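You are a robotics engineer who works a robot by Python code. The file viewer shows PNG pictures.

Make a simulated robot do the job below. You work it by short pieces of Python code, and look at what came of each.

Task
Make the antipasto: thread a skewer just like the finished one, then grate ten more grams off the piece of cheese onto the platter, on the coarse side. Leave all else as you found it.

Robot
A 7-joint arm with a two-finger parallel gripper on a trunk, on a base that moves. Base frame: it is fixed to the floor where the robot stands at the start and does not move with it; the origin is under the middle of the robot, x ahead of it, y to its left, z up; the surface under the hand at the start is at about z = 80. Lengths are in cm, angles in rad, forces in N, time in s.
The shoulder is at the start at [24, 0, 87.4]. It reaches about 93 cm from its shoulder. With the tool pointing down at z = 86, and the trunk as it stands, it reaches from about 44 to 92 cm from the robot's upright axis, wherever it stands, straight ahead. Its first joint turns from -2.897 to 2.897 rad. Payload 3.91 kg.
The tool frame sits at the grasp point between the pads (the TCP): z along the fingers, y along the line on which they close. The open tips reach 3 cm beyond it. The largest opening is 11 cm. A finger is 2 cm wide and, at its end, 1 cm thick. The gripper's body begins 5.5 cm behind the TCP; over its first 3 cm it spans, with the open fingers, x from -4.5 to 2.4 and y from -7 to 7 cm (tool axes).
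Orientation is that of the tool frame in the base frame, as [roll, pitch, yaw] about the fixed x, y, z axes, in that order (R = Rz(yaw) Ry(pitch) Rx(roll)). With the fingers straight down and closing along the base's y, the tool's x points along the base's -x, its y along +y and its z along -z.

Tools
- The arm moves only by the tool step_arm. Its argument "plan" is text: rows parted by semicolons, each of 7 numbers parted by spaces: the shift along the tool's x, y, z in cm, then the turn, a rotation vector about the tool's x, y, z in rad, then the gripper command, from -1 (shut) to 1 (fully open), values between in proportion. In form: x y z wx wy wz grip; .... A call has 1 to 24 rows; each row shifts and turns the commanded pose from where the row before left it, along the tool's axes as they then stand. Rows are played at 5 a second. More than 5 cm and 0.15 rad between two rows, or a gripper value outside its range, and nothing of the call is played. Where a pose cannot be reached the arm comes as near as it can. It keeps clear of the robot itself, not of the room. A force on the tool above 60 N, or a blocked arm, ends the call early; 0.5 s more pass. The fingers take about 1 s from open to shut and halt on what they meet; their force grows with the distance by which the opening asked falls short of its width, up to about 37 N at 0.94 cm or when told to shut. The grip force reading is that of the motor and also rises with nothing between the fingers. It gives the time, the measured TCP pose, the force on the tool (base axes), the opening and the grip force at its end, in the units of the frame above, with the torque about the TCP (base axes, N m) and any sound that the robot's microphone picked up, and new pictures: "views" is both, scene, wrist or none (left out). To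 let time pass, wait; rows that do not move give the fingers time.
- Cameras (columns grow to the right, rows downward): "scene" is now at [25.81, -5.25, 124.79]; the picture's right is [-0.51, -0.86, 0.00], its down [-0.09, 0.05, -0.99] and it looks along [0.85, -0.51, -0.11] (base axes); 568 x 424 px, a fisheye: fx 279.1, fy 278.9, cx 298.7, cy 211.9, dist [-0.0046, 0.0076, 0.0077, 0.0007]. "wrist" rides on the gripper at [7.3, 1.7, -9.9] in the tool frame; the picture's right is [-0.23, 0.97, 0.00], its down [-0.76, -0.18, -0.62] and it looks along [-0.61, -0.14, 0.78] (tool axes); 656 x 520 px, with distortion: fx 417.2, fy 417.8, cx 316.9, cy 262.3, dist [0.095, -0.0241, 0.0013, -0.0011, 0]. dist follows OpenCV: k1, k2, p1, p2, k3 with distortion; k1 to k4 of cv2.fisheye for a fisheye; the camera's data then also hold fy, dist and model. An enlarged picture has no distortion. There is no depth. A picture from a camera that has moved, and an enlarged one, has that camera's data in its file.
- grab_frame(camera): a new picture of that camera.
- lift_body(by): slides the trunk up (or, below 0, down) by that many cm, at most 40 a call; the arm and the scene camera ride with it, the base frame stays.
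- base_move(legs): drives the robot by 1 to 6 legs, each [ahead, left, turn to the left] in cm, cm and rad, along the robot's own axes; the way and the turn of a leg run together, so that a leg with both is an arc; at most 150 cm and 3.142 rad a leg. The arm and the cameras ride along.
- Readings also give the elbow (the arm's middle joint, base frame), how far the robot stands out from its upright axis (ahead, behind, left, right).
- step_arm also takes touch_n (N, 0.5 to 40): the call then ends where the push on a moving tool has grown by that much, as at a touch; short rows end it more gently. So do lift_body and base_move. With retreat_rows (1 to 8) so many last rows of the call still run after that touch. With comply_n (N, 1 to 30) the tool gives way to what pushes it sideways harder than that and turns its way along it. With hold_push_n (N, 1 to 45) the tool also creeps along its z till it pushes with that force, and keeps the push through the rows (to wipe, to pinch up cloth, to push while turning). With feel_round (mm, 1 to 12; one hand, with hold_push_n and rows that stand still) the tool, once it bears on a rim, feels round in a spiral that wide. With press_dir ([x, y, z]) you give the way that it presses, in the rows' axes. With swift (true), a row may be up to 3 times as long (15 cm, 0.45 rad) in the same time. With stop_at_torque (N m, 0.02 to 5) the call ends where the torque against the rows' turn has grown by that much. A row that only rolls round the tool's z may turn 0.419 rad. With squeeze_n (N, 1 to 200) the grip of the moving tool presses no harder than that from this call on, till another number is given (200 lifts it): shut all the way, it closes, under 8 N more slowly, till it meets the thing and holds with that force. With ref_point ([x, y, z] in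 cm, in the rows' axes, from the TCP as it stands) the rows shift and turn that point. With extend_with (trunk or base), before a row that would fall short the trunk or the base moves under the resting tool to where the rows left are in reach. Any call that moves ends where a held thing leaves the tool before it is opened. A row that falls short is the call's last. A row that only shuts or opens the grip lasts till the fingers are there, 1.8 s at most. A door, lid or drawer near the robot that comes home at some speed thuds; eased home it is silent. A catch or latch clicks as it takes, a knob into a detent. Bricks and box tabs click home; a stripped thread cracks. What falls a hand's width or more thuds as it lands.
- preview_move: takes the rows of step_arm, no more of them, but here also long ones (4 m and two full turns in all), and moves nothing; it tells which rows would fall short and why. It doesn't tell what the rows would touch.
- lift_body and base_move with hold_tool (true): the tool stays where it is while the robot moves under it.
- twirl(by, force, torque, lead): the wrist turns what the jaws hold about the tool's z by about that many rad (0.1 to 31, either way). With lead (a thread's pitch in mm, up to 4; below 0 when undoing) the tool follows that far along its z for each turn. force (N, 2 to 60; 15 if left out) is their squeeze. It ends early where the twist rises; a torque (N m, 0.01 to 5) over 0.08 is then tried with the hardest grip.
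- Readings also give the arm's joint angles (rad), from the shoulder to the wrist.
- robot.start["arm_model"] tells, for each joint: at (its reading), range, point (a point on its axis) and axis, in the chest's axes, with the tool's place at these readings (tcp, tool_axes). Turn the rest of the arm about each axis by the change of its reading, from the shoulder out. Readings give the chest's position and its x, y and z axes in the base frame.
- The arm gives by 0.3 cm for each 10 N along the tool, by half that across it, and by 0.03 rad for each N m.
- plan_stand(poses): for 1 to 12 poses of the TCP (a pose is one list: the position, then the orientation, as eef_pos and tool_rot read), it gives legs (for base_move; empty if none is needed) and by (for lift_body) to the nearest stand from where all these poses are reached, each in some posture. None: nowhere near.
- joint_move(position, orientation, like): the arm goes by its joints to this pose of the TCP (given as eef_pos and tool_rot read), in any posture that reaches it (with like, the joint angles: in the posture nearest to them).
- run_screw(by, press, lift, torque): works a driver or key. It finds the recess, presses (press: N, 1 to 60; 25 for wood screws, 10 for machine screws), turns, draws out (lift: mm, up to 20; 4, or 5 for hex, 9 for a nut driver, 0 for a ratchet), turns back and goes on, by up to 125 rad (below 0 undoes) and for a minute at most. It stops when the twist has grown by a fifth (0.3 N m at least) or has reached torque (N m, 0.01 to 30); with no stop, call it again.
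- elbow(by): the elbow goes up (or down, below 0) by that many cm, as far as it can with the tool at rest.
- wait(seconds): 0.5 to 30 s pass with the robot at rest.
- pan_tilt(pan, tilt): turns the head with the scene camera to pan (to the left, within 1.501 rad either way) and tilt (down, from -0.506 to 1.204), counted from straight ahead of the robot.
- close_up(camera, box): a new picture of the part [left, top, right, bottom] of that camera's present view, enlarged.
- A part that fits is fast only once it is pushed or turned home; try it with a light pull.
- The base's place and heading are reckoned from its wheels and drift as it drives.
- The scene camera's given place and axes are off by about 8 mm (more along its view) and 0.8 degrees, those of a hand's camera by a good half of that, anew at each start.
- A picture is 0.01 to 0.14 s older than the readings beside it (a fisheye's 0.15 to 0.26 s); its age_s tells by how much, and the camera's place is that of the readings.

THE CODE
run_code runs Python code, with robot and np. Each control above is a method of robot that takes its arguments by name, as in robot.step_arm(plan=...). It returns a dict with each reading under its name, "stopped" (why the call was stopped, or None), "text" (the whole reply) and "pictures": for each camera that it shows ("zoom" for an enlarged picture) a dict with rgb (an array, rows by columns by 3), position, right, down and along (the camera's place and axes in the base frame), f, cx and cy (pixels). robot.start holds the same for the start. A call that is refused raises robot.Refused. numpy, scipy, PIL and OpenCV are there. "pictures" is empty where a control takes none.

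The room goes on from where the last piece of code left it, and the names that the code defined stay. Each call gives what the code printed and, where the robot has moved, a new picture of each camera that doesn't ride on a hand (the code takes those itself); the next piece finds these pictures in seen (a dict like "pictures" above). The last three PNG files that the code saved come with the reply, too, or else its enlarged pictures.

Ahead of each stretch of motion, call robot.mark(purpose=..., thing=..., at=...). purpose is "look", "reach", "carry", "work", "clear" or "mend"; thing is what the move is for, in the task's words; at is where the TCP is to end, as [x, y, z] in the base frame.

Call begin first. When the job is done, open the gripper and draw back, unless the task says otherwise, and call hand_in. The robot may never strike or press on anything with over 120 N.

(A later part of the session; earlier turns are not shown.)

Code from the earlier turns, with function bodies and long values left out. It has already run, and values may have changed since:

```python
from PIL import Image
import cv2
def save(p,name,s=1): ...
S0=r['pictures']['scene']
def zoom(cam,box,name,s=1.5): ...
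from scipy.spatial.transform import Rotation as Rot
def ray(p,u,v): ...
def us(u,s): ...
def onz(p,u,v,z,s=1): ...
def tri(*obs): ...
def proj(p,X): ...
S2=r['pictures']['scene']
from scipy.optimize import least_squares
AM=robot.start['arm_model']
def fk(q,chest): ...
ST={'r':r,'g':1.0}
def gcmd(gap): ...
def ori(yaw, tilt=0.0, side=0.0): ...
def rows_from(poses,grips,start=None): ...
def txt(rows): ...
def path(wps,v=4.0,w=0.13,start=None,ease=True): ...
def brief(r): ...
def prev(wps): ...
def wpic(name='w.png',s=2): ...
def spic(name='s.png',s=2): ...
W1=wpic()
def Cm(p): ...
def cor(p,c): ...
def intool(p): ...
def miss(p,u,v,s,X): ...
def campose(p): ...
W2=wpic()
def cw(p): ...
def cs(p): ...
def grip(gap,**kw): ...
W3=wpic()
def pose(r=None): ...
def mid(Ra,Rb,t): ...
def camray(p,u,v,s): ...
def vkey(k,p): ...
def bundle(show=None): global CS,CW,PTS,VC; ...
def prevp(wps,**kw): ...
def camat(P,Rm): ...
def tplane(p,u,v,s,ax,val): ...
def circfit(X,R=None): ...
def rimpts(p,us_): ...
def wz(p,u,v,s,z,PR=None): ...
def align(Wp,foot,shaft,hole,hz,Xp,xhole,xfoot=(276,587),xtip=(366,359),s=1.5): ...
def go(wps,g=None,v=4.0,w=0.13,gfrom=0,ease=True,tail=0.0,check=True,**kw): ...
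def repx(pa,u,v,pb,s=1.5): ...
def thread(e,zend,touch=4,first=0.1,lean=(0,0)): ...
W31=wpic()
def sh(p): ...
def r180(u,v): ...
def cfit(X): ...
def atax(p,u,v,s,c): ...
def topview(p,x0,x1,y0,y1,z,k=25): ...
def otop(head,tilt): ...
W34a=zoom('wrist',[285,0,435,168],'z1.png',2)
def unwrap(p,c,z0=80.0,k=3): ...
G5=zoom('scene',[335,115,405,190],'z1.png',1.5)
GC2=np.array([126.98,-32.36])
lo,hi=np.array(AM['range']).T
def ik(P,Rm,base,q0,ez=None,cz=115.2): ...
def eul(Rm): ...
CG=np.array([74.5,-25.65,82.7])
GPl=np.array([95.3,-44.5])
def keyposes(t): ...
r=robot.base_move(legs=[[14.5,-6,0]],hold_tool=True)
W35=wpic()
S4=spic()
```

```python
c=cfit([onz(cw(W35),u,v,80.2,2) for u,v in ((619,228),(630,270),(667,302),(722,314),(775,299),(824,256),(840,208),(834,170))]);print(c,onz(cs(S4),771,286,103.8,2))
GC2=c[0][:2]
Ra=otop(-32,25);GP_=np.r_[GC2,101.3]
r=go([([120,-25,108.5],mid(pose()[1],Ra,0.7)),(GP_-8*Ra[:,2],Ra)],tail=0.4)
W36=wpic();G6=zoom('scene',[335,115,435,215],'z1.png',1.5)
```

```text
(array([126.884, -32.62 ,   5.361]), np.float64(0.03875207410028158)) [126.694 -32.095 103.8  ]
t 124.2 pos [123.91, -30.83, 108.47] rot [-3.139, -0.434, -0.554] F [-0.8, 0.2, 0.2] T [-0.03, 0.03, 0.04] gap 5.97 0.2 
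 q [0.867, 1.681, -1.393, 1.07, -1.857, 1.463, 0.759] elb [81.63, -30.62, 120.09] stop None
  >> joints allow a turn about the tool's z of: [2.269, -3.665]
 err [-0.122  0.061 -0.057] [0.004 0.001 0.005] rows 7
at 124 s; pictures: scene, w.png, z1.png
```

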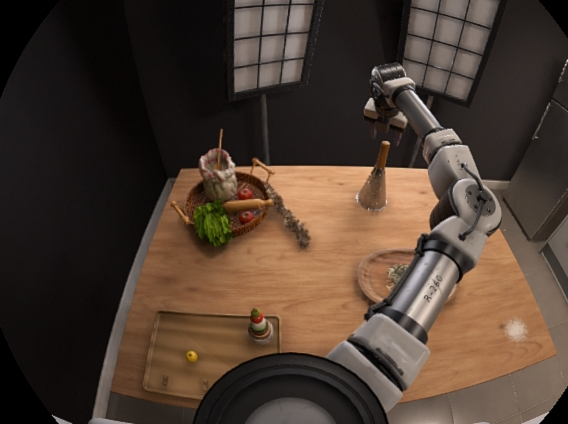

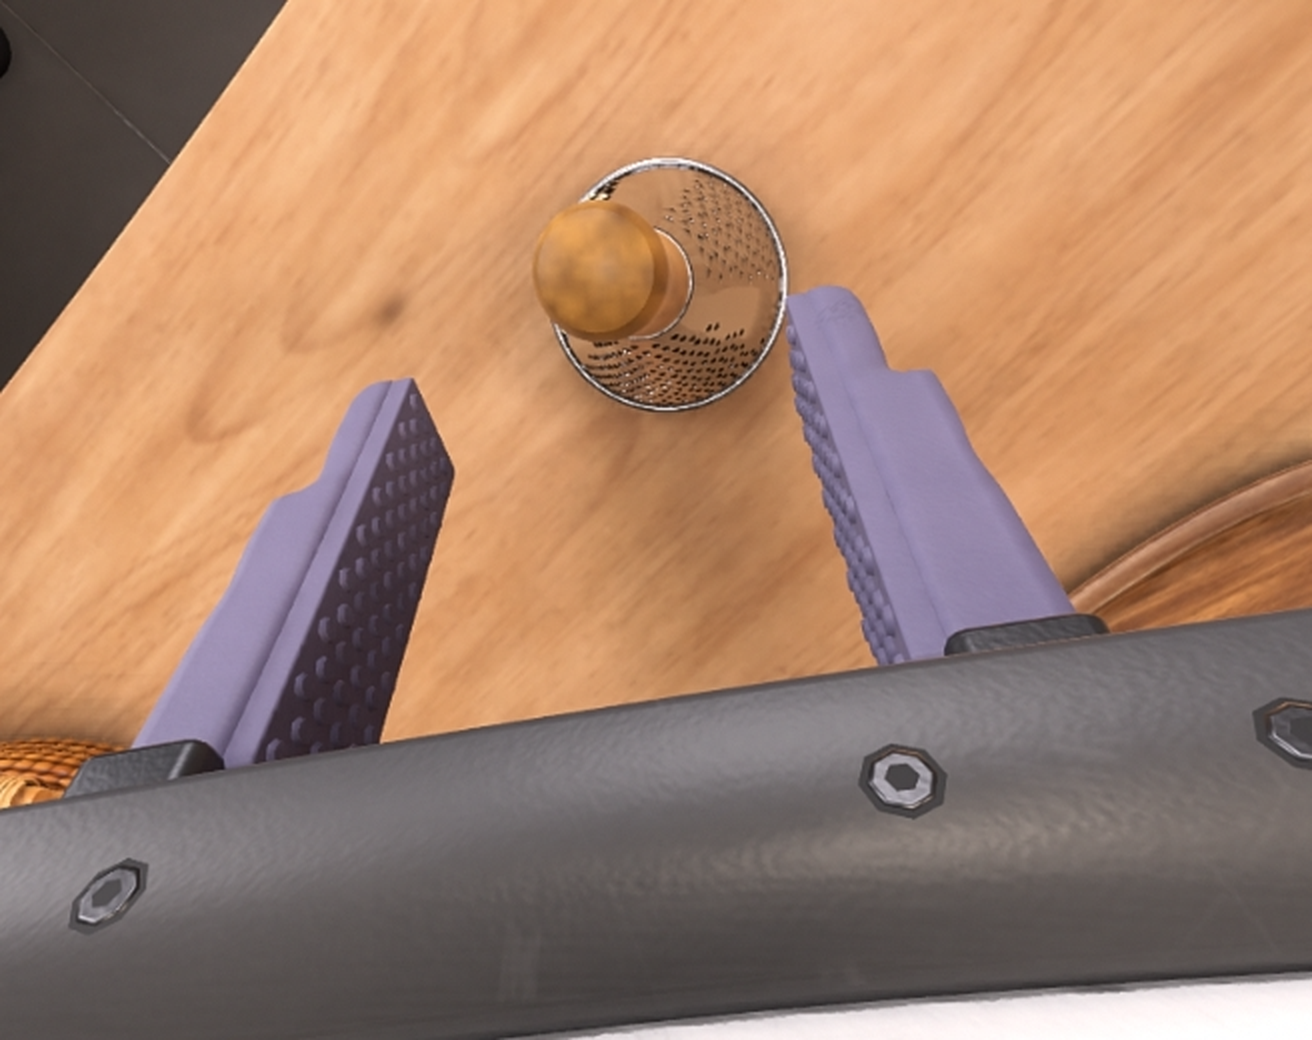

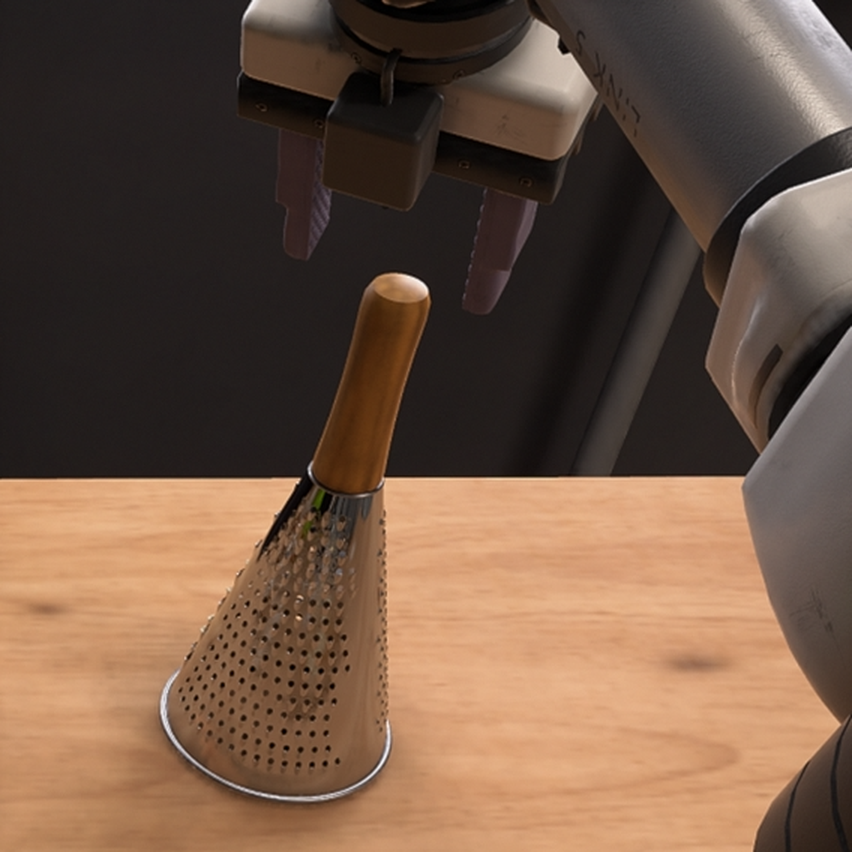

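```python
W36a=zoom('wrist',[255,70,405,215],'z1.png',1.5)
ht=wz(W36,593,268,2,103.8);print(ht,cfit([wz(W36,u,v,2,80.2) for u,v in ((667,159),(740,185),(786,283),(755,370),(667,409),(590,380),(600,183))]),onz(cs(G6),400,288,103.8,1.5))
Image.fromarray(unwrap(cw(W36a),ht[:2])).save('a.png')
GP_=np.r_[ht[:2],101.3]
r=go([(GP_-0.8*Ra[:,2],Ra)],g=gcmd(4.4),v=2.2)
F0=np.array(r['contact_force'])
r=grip(0,squeeze_n=200);PG,RG=pose();GT=RG.T@(np.r_[ht[:2],80.0]-PG);print(GT)
W37=wpic('w.png',1.5)
```

```text
[126.795 -32.457 103.8  ] (array([126.775, -32.521,   5.376]), np.float64(0.02849570852494421)) [126.557 -32.341 103.8  ]
t 125.6 pos [126.49, -31.96, 102.01] rot [-3.14, -0.441, -0.559] F [-0.2, -0.1, -0.5] T [-0.01, 0.01, 0.02] gap 4.46 0.0 
 q [0.803, 1.6, -1.449, 0.939, -1.904, 1.351, 0.714] elb [83.4, -28.94, 116.76] stop None
  >> joints allow a turn about the tool's z of: [2.443, -3.665]
 err [0.032 0.31  0.017] [-0.001 -0.004  0.001] rows 4
t 126.1 pos [126.54, -32.12, 102.12] rot [-3.14, -0.435, -0.558] F [0.3, -0.6, 0.2] T [0.09, -0.08, 0.01] gap 2.47 36.9 
 q [0.801, 1.6, -1.447, 0.932, -1.901, 1.354, 0.709] elb [83.33, -28.59, 116.79] stop None
  >> mean force: [-0.03, 0.08, 0.05]
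  >> joints allow a turn about the tool's z of: [2.443, -3.665]
[-8.939  0.191 20.183]
at 126 s; pictures: scene, z1.png, a.png, w.png
```

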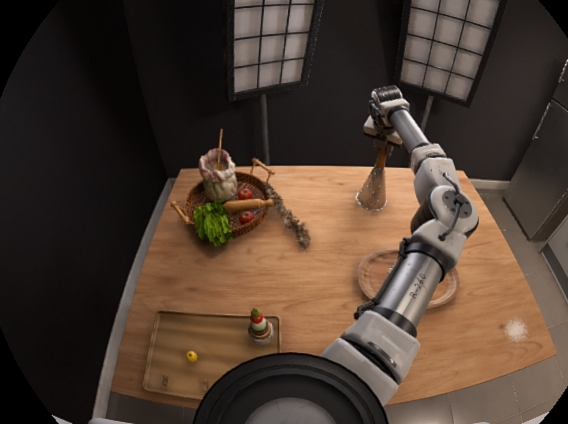

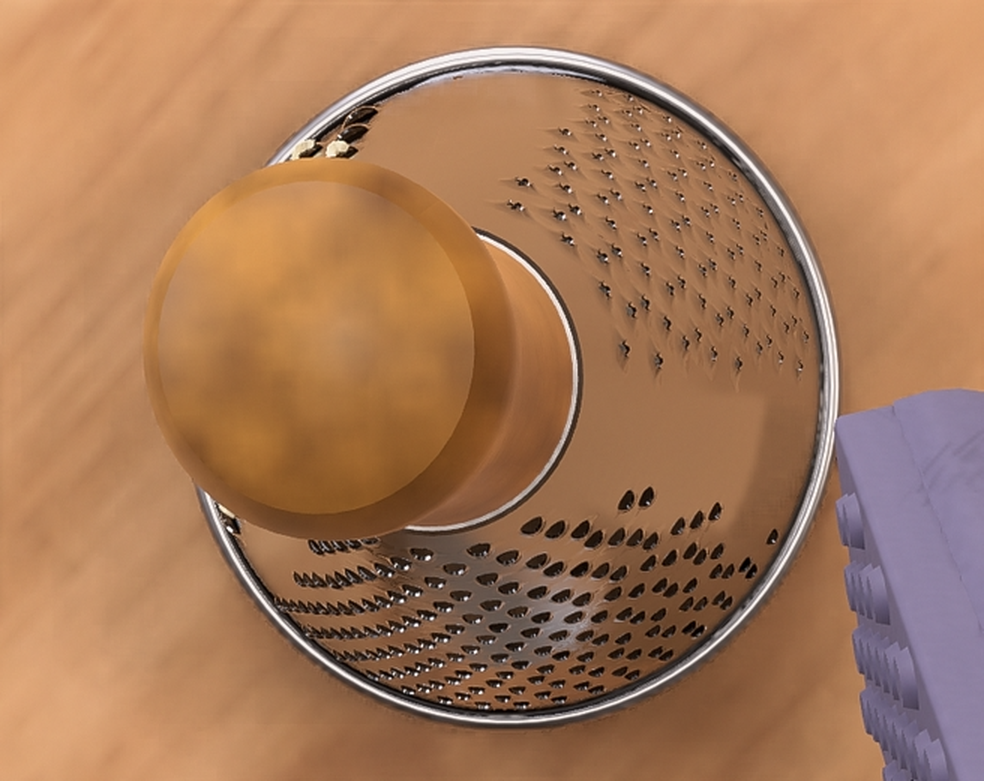

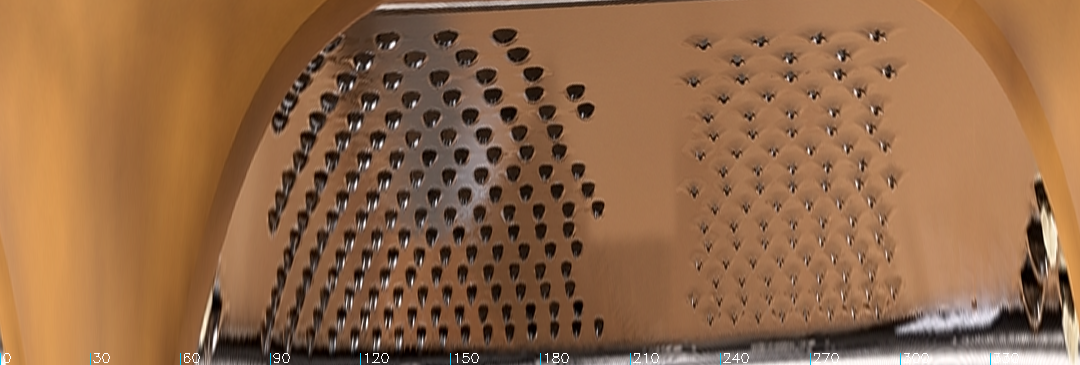

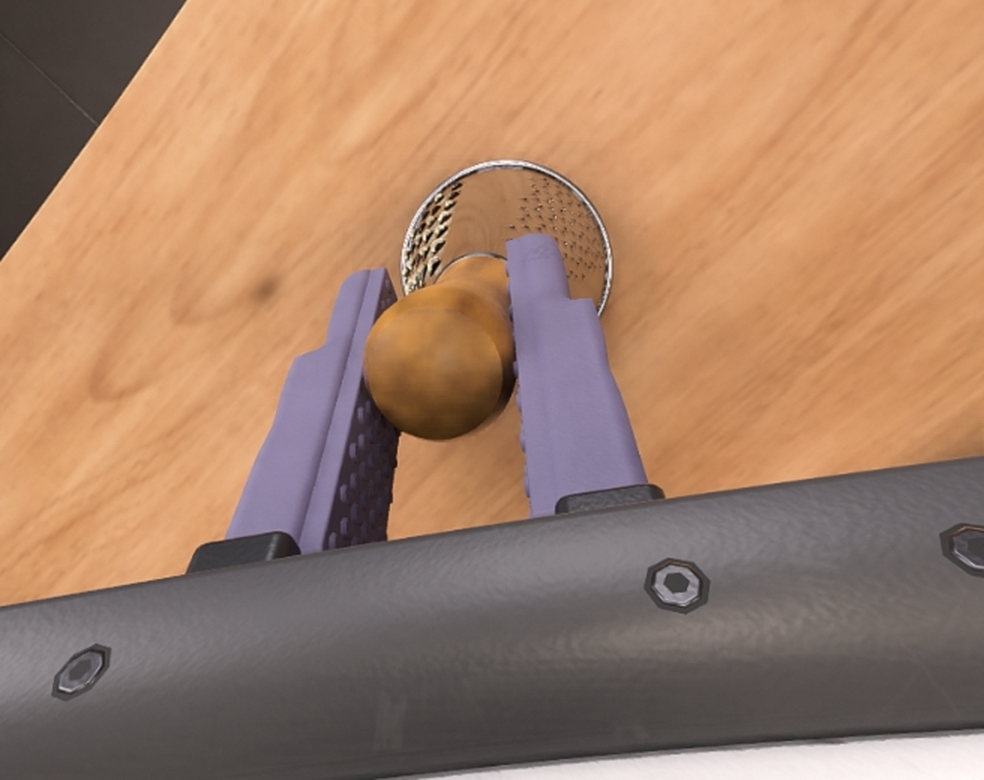

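```python
GT[1]=0.05
Rb=otop(96,25);P=ST['cmd'][0]
robot.mark(purpose='carry',thing='grater',at=list(np.r_[GPl,81]-Rb@GT))
r=go([(P+[0,0,4],Ra),([111,-40,108.3],otop(32,25)),(np.r_[GPl,85]-Rb@GT,Rb)],v=3.5,w=0.12,tail=0.3)
W38=wpic();G7=zoom('scene',[350,200,470,320],'z1.png',1.5)
```

```text
t 130.8 pos [95.07, -45.04, 107.2] rot [-3.14, -0.437, 1.671] F [1.1, 0.0, -1.5] T [-0.03, 0.01, 0.03] gap 2.45 37.0 
 q [1.477, 1.702, -1.459, 1.189, -1.066, 1.864, -1.847] elb [62.31, -40.62, 119.71] stop None
  >> joints allow a turn about the tool's z of: [2.967, -1.222]
 err [-0.24  -0.079  0.114] [ 0.001  0.003 -0.003] rows 21
at 131 s; pictures: scene, w.png, z1.png
```

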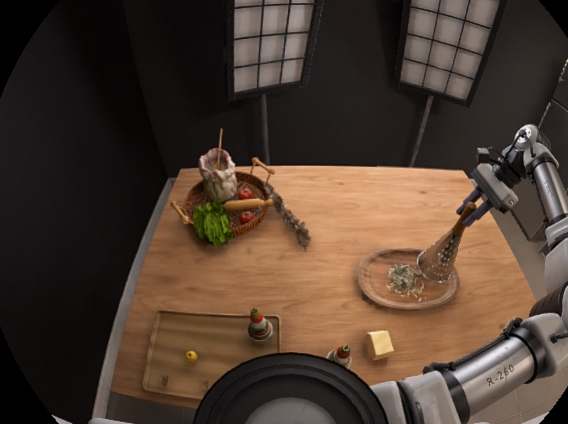

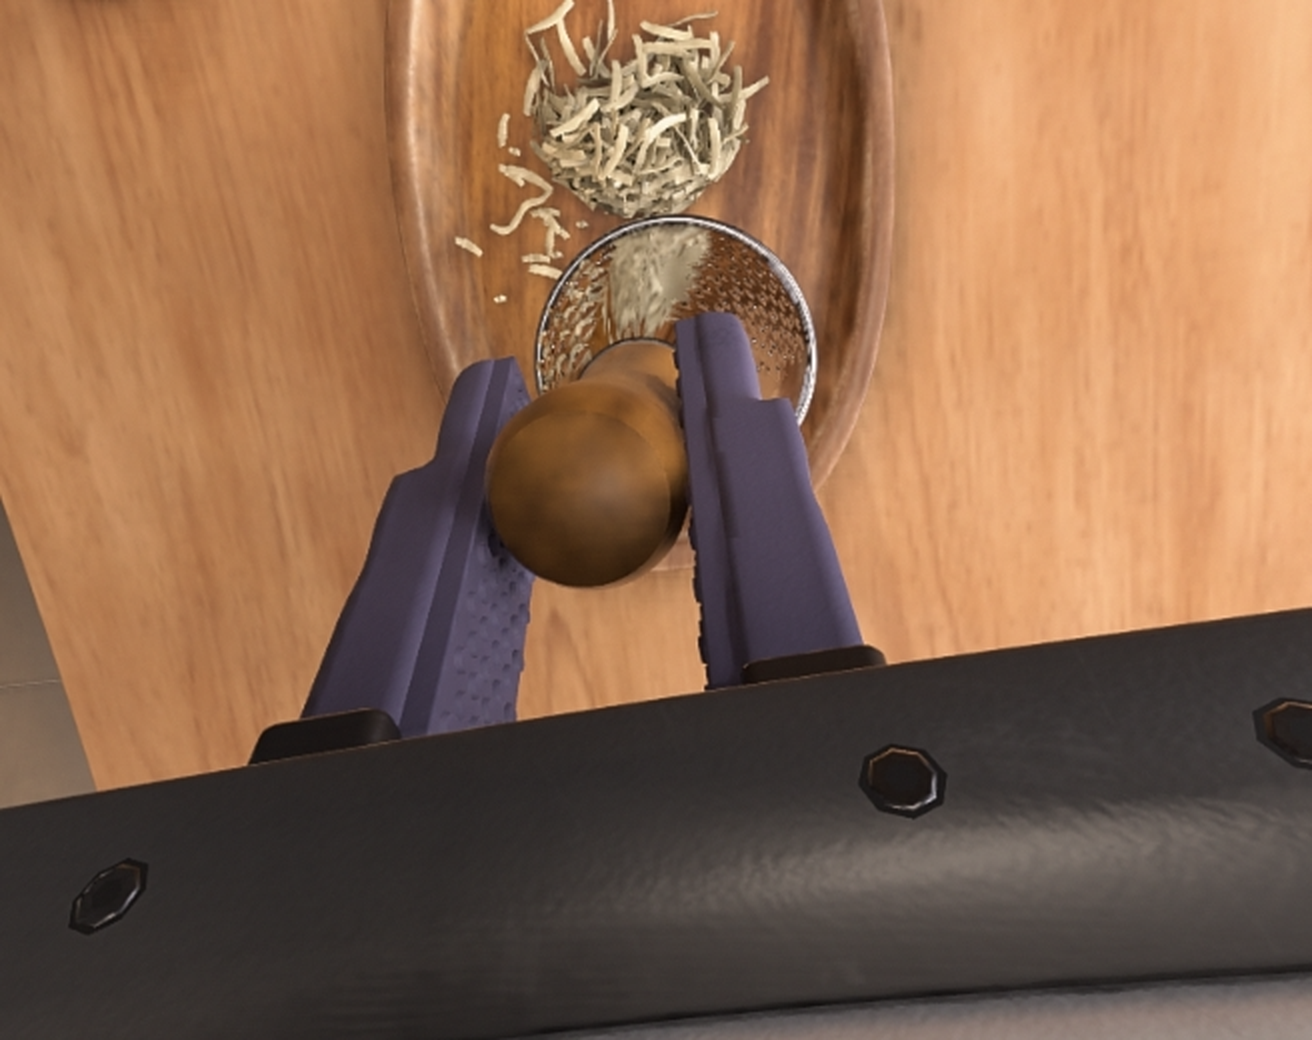

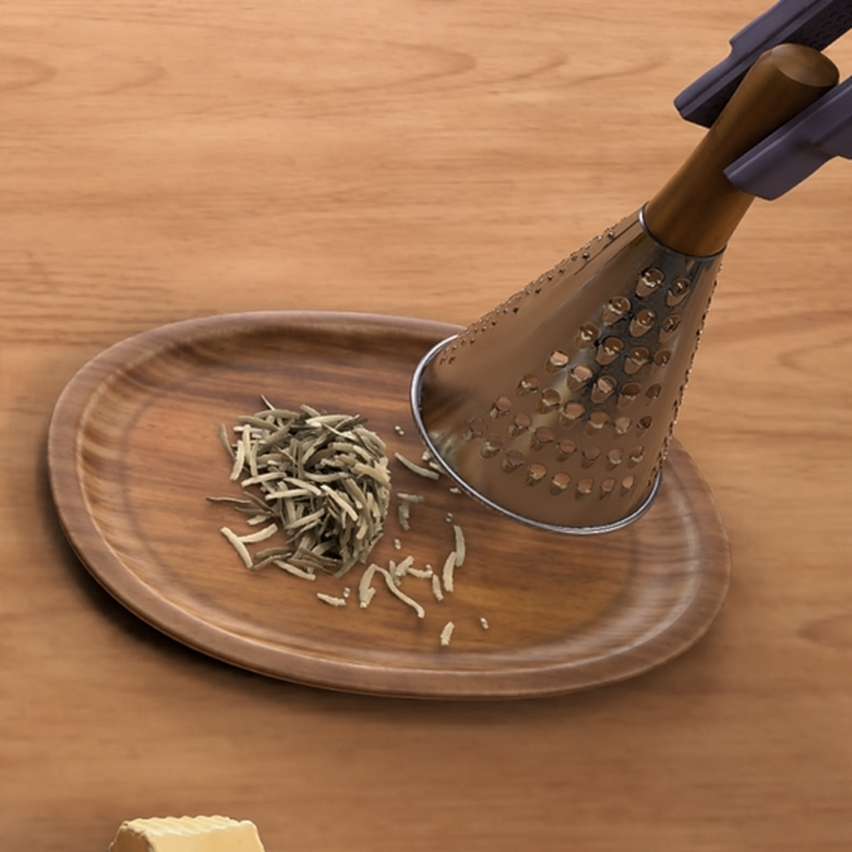

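```python
print('crumb',tri((cs(G7),484,623,1.5),(cw(W38),500,299,2)),tri((cs(G7),397,544,1.5),(cw(W38),581,224,2)))
print('grater',cfit([wz(W38,u,v,2,85.3) for u,v in ((539,360),(556,285),(610,232),(678,217),(760,248),(805,312),(812,370))]),cfit([onz(cs(G7),u,v,85.3,1.5) for u,v in ((455,338),(422,365),(416,410),(445,468),(510,516),(580,530),(635,515),(659,480))]))
im=topview(cs(G7),81,109,-58,-18,81.0)
cv2.circle(im,(int((-18-GPl[1])*25),int((109-GPl[0])*25)),int(5.5*25),(255,0,0),1)
Image.fromarray(im).save('a.png')
G7a=zoom('scene',[400,215,470,290],'z1.png',2);G7b=zoom('scene',[345,310,415,380],'z2.png',2)
```

```text
crumb (array([ 87.498, -41.194,  81.188]), [0.01, 0.01]) (array([ 91.399, -38.543,  81.024]), [0.01, 0.01])
grater (array([ 94.996, -44.462,   5.324]), np.float64(0.04133534412127027)) (array([ 95.151, -44.647,   5.35 ]), np.float64(0.04765434406176423))
at 131 s; pictures: a.png, z1.png, z2.png
```

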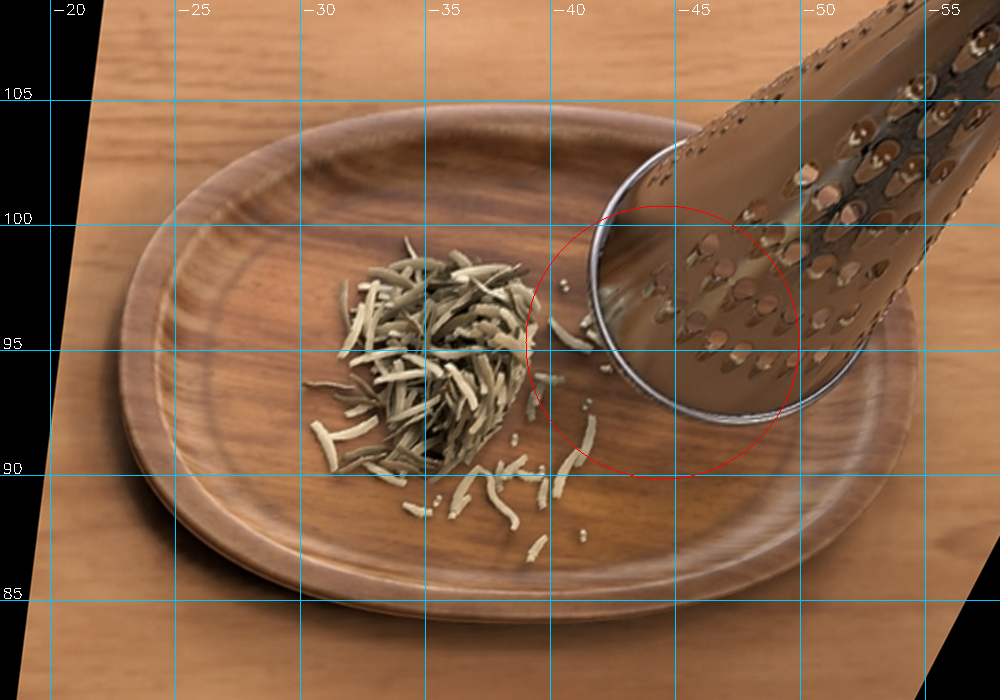

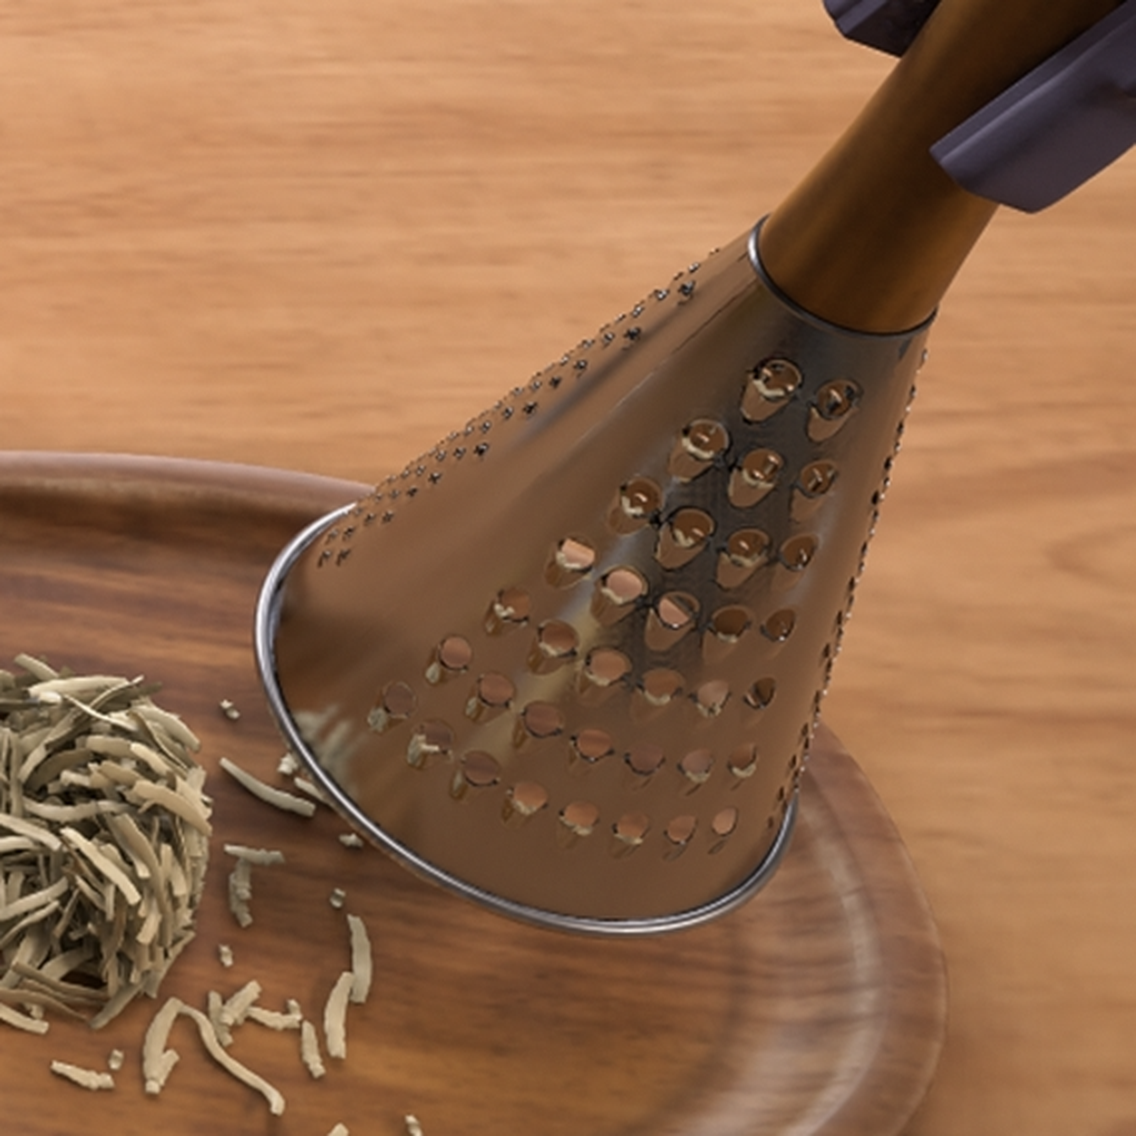

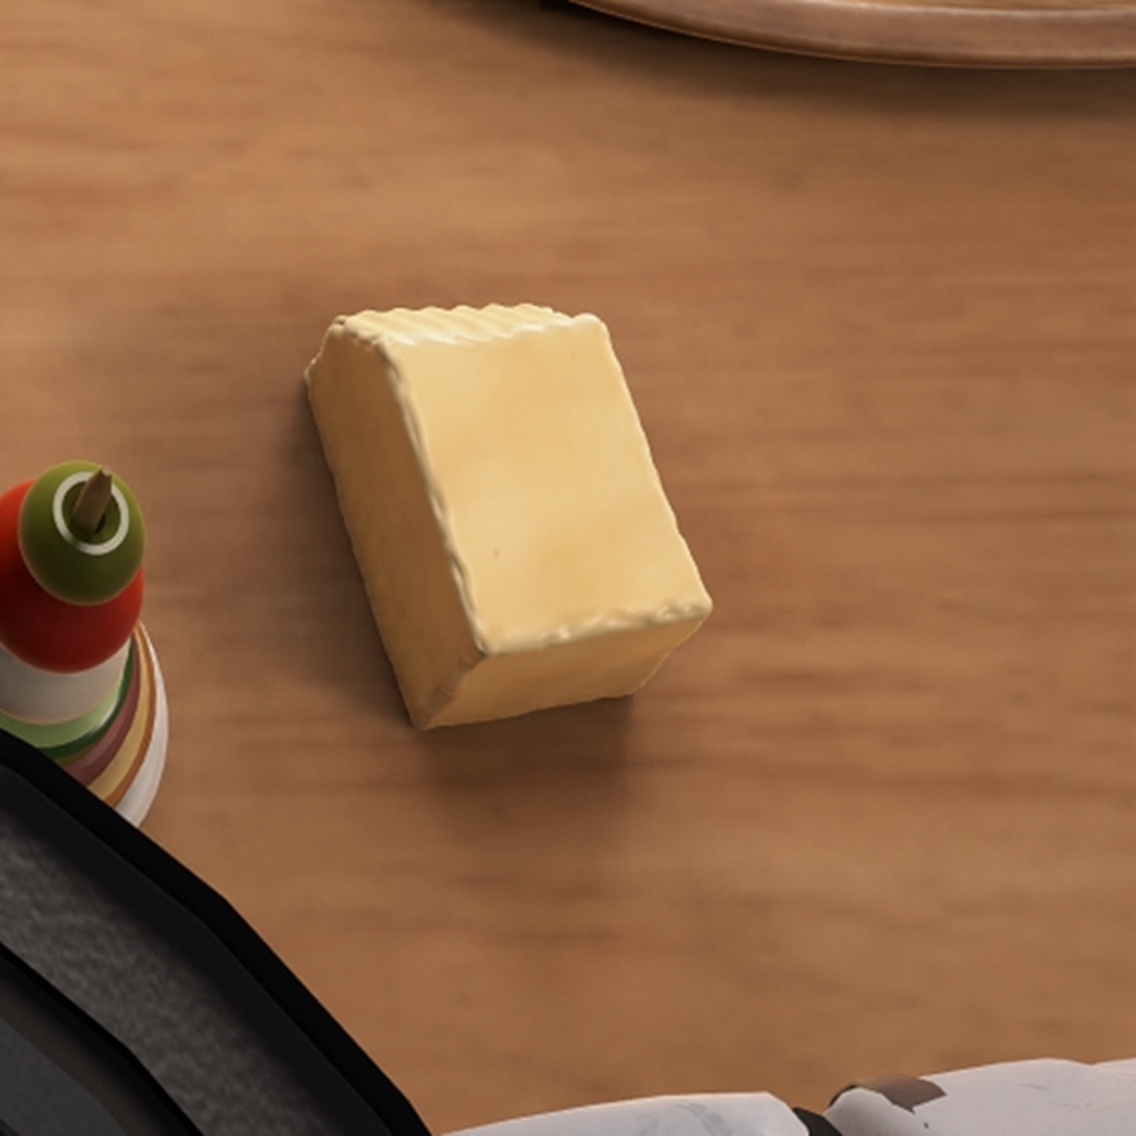

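```python
P=ST['cmd'][0]+[-0.15,0.3,0]
r=go([(P+[0,0,-3.2],Rb)],v=1.3)
r=go([(P+[0,0,-4.7],Rb)],v=0.25,touch_n=3.5,ease=False)
print(pose()[0]+pose()[1]@GT)
G8=zoom('scene',[350,200,470,320],'z1.png',1.5);W39=wpic('w.png',1.5)
```

```text
t 131.8 pos [94.96, -44.65, 103.86] rot [-3.141, -0.437, 1.673] F [0.4, 0.1, -1.4] T [0.01, -0.05, -0.01] gap 2.45 36.3 
 q [1.497, 1.696, -1.543, 1.237, -1.045, 1.778, -1.864] elb [62.1, -40.61, 119.7] stop None
  >> joints allow a turn about the tool's z of: [2.967, -1.222]
 err [-0.145 -0.018  0.01 ] [ 0.     0.001 -0.002] rows 3
t 134.0 pos [94.97, -44.64, 102.88] rot [3.141, -0.441, 1.672] F [-0.6, -0.1, -0.3] T [0.1, -0.02, 0.02] gap 2.45 37.4 
 q [1.496, 1.681, -1.552, 1.234, -1.054, 1.77, -1.871] elb [62.08, -41.05, 118.97] stop stopped in row 6: the force on the tool changed by as much as was asked; the commanded pose now lies on the row's line, as far along as the tool got
  >> joints allow a turn about the tool's z of: [3.142, -1.222]
  >> stopped in row 6: the force on the tool changed by as much as was asked; the commanded pose now lies on the row's line, as far along as the tool got
 err [-0.185  0.025  0.482] [ 0.005  0.001 -0.003] rows 6
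[ 94.953 -44.068  80.784]
at 135 s; pictures: scene, z1.png, w.png
```

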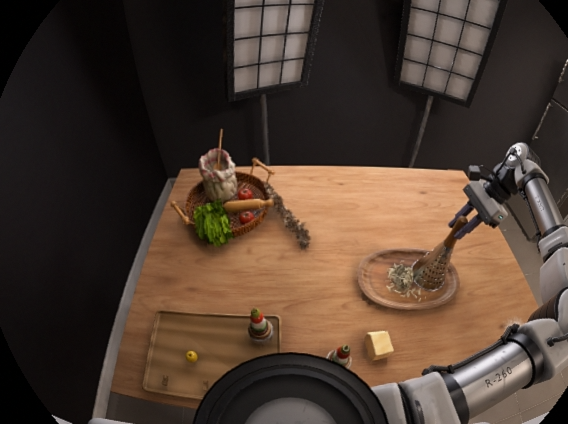

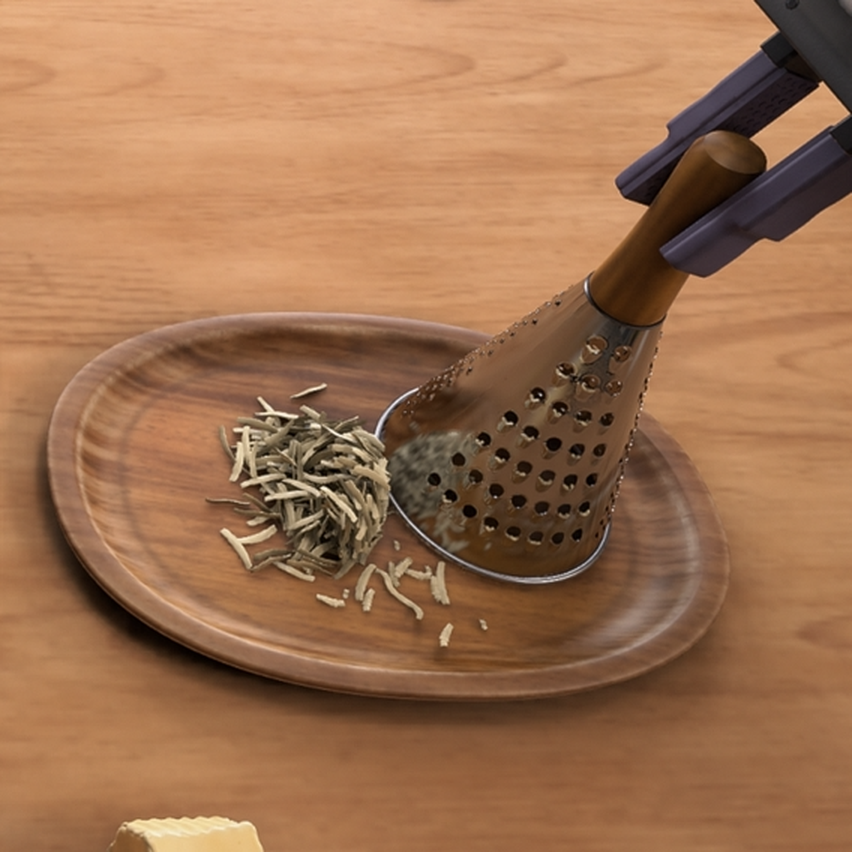

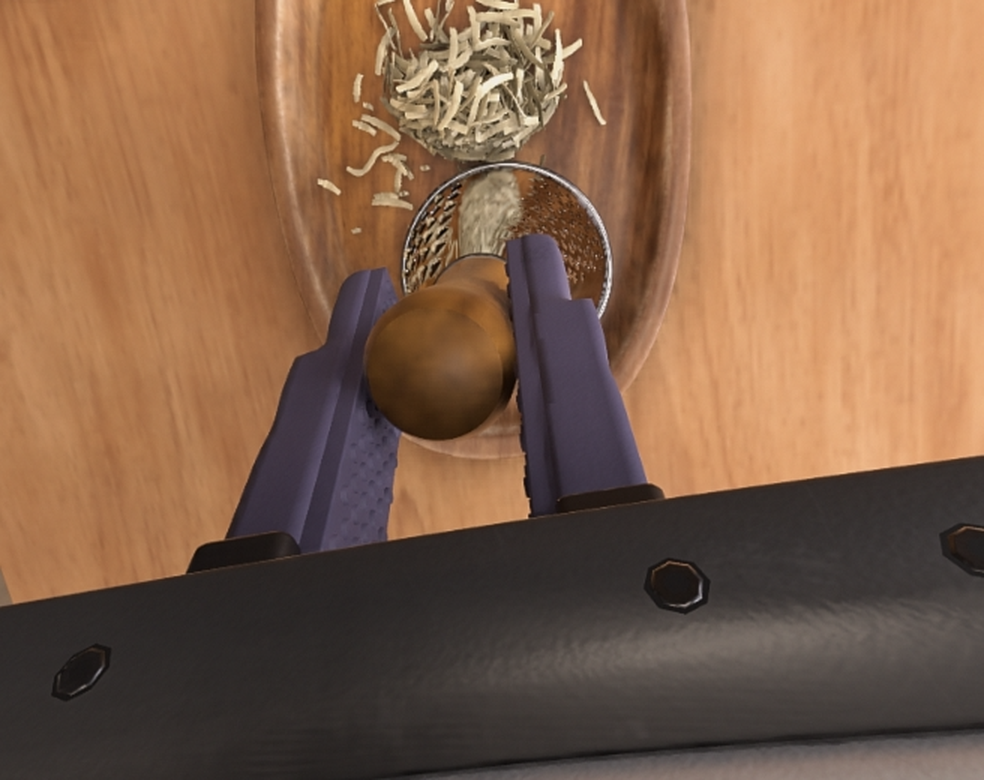

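```python
P,Rm=pose();B0=P+Rm@GT
Rb2=Rot.from_euler('z',20,degrees=True).as_matrix()@Rm
r=go([(B0+[0,0,0.03]-Rb2@GT,Rb2)],w=0.1)
PGp,RGp=pose()
robot.mark(purpose='clear',thing='grater',at=list(PGp-7.5*Rb2[:,2]))
r=grip(6.0)
r=go([(ST['cmd'][0]-7.5*Rb2[:,2],Rb2)],g=gcmd(6.6),v=3)
G9=zoom('scene',[350,200,470,320],'z1.png',1.5);W40=wpic('w.png',1.5);POSE40=pose()
```

```text
t 140.6 pos [95.26, -44.49, 102.89] rot [3.141, -0.436, 2.028] F [0.1, -0.4, 0.8] T [0.07, -0.03, -0.01] gap 2.45 37.4 
 q [1.41, 1.738, -1.642, 1.161, -1.047, 1.848, -2.225] elb [64.73, -40.21, 120.66] stop None
  >> joints allow a turn about the tool's z of: [5.585, -0.698]
 err [0.112 0.096 0.045] [-0.004 -0.002  0.005] rows 5
t 141.7 pos [95.23, -44.51, 102.9] rot [3.141, -0.436, 2.028] F [-0.8, 0.1, -0.4] T [0.03, -0.03, 0.02] gap 5.97 0.0 
 q [1.41, 1.737, -1.641, 1.161, -1.047, 1.85, -2.225] elb [64.73, -40.21, 120.66] stop None
  >> mean force: [-0.16, 0.06, -0.03]
  >> joints allow a turn about the tool's z of: [5.585, -0.698]
t 142.9 pos [96.71, -47.35, 109.62] rot [3.139, -0.436, 2.028] F [-0.1, -0.5, 0.8] T [0.01, 0.03, -0.01] gap 6.56 0.1 
 q [1.286, 1.845, -1.7, 0.88, -0.974, 1.97, -2.36] elb [68.82, -37.68, 124.55] stop None
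  >> joints allow a turn about the tool's z of: [5.585, -0.524]
 err [ 0.194  0.077 -0.078] [-0.003 -0.004  0.005] rows 3
at 144 s; pictures: scene, z1.png, w.png
```

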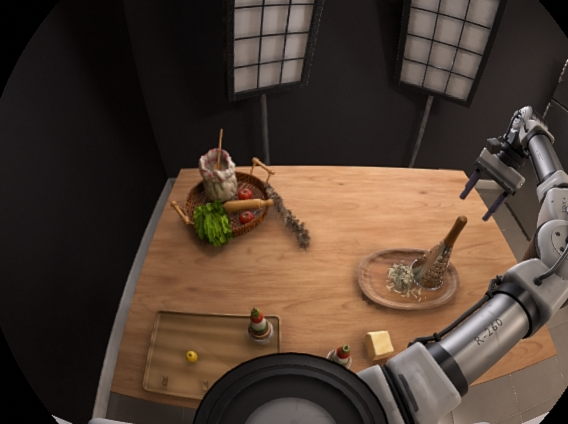

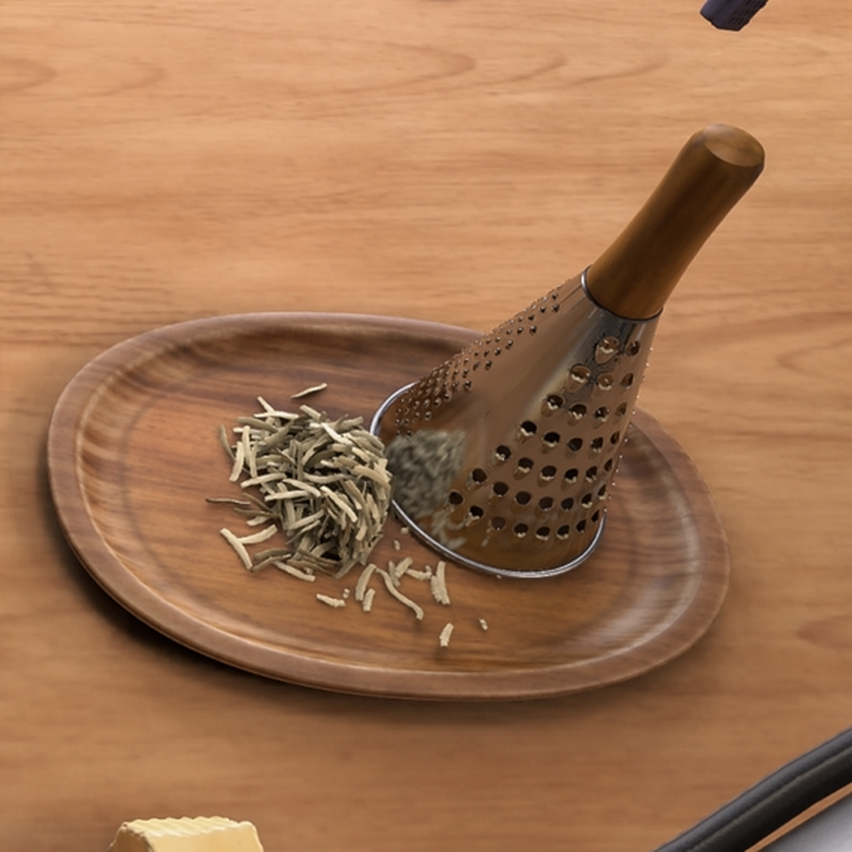

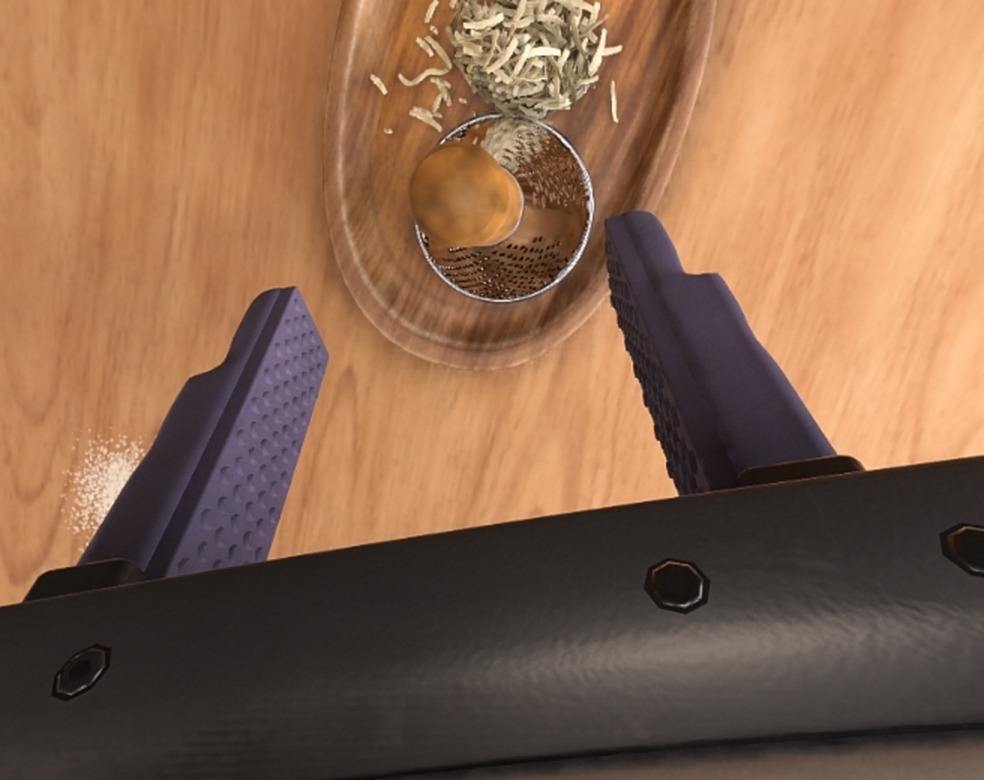

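```python
GCP=cfit([onz(cs(G9),u,v,81.05,1.5) for u,v in ((410,387),(382,410),(374,430),(402,515),(455,556),(520,574),(578,562),(603,525))]);print(GCP,wz(W40,460,193,1.5,104.65))
robot.mark(purpose='reach',thing='piece of cheese',at=[73.7,-25.8,83.3])
r=robot.base_move(legs=[[-14,11,-0.13]]);ST['r']=r;ST['cmd']=None;brief(r);print(r['robot x, y, heading'])
r=robot.pan_tilt(pan=-0.3,tilt=0.8);ST['r']=r
S5=spic();W41=wpic('w.png',1.5)
```

```text
(array([ 95.277, -44.132,   5.34 ]), np.float64(0.024842056064323062)) [ 95.483 -44.107 104.65 ]
t 145.9 pos [76.96, -43.95, 109.53] rot [3.141, -0.436, 1.889] F [-0.1, -0.2, -0.6] T [0.0, -0.02, -0.02] gap 6.56 0.1 
 q [1.288, 1.845, -1.7, 0.881, -0.974, 1.969, -2.36] elb [50.89, -30.95, 124.38] stop None
[18.61, 6.43, -0.131]
at 147 s; pictures: scene, s.png, w.png
```

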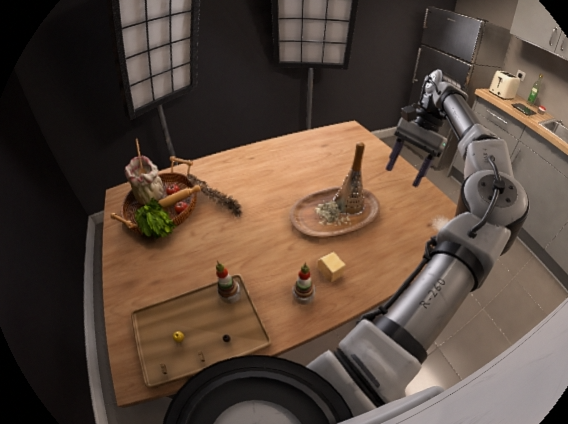

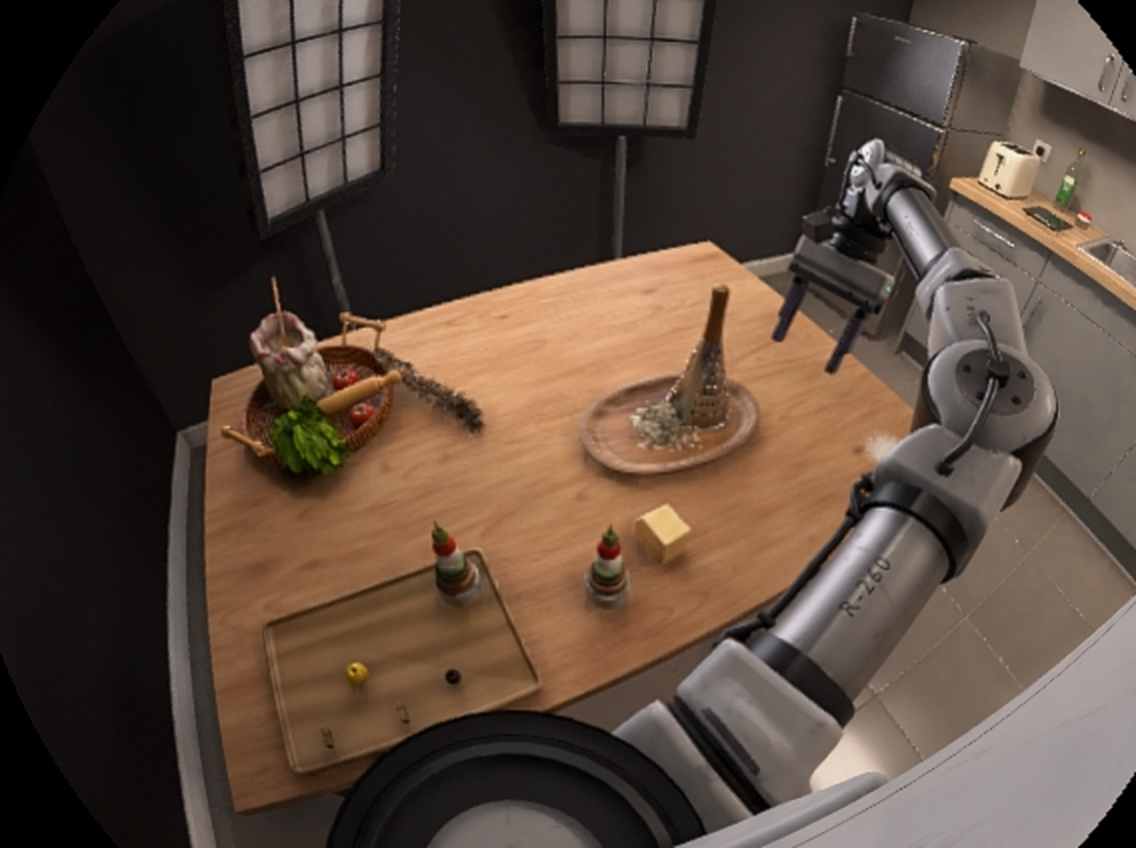

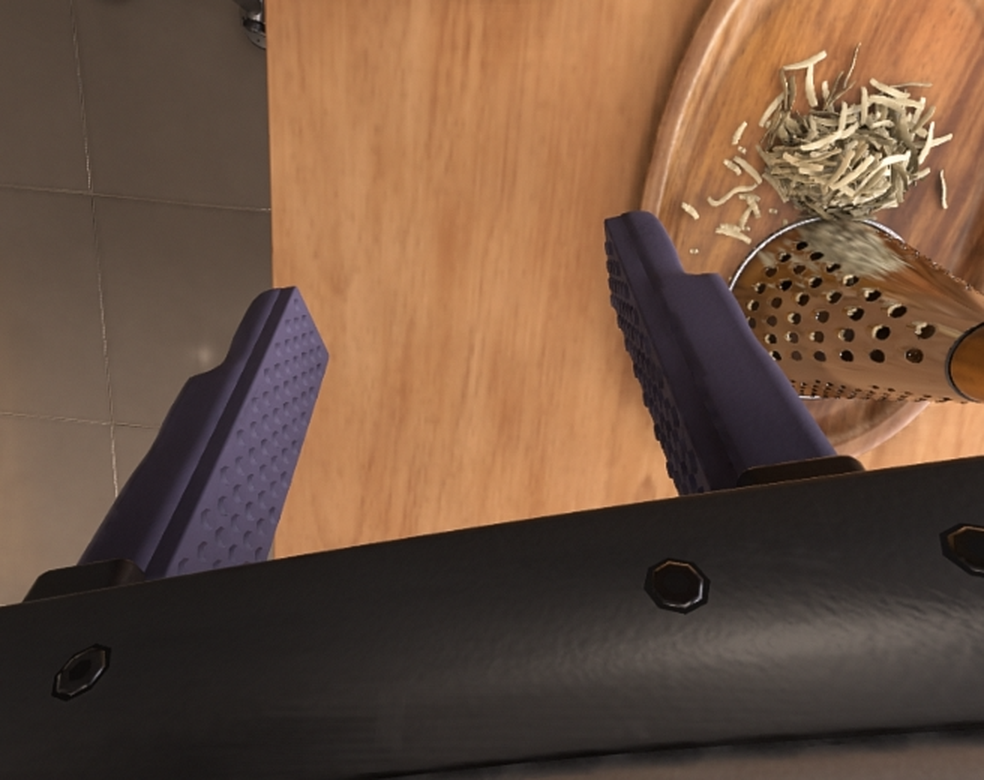

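```python
K1=zoom('scene',[285,240,355,310],'z1.png',2);K2=zoom('scene',[300,140,395,235],'z2.png',1.5)
Rc=otop(9,53)
print(prevp([([81,-29,99],otop(45,25)),([74,-26.2,93],Rc),(CG-Rc[:,2]*7,Rc),(CG-Rc[:,2],Rc)]))
r=go([([81,-29,99],otop(45,25))],tail=0.4)
W42=wpic('w.png',1.5)
```

```text
would fall short: row 17 (row 17: the arm would meet the robot's body; short by 2.9 cm and 0.0 rad; another posture of the arm reaches the last pose; with extend_with the robot looks for a place from which the rows are in reach)
t 149.7 pos [81.03, -29.03, 99.13] rot [3.141, -0.44, 0.792] F [0.5, 1.1, -0.6] T [-0.01, 0.02, 0.02] gap 6.56 0.0 
 q [1.6, 1.897, -1.775, 1.792, -0.923, 1.025, -0.946] elb [39.69, -31.17, 126.08] stop None
  >> joints allow a turn about the tool's z of: [0.349, -2.269]
 err [ 0.068 -0.02   0.035] [ 0.002 -0.002  0.006] rows 10
at 150 s; pictures: scene, z1.png, z2.png, w.png
```

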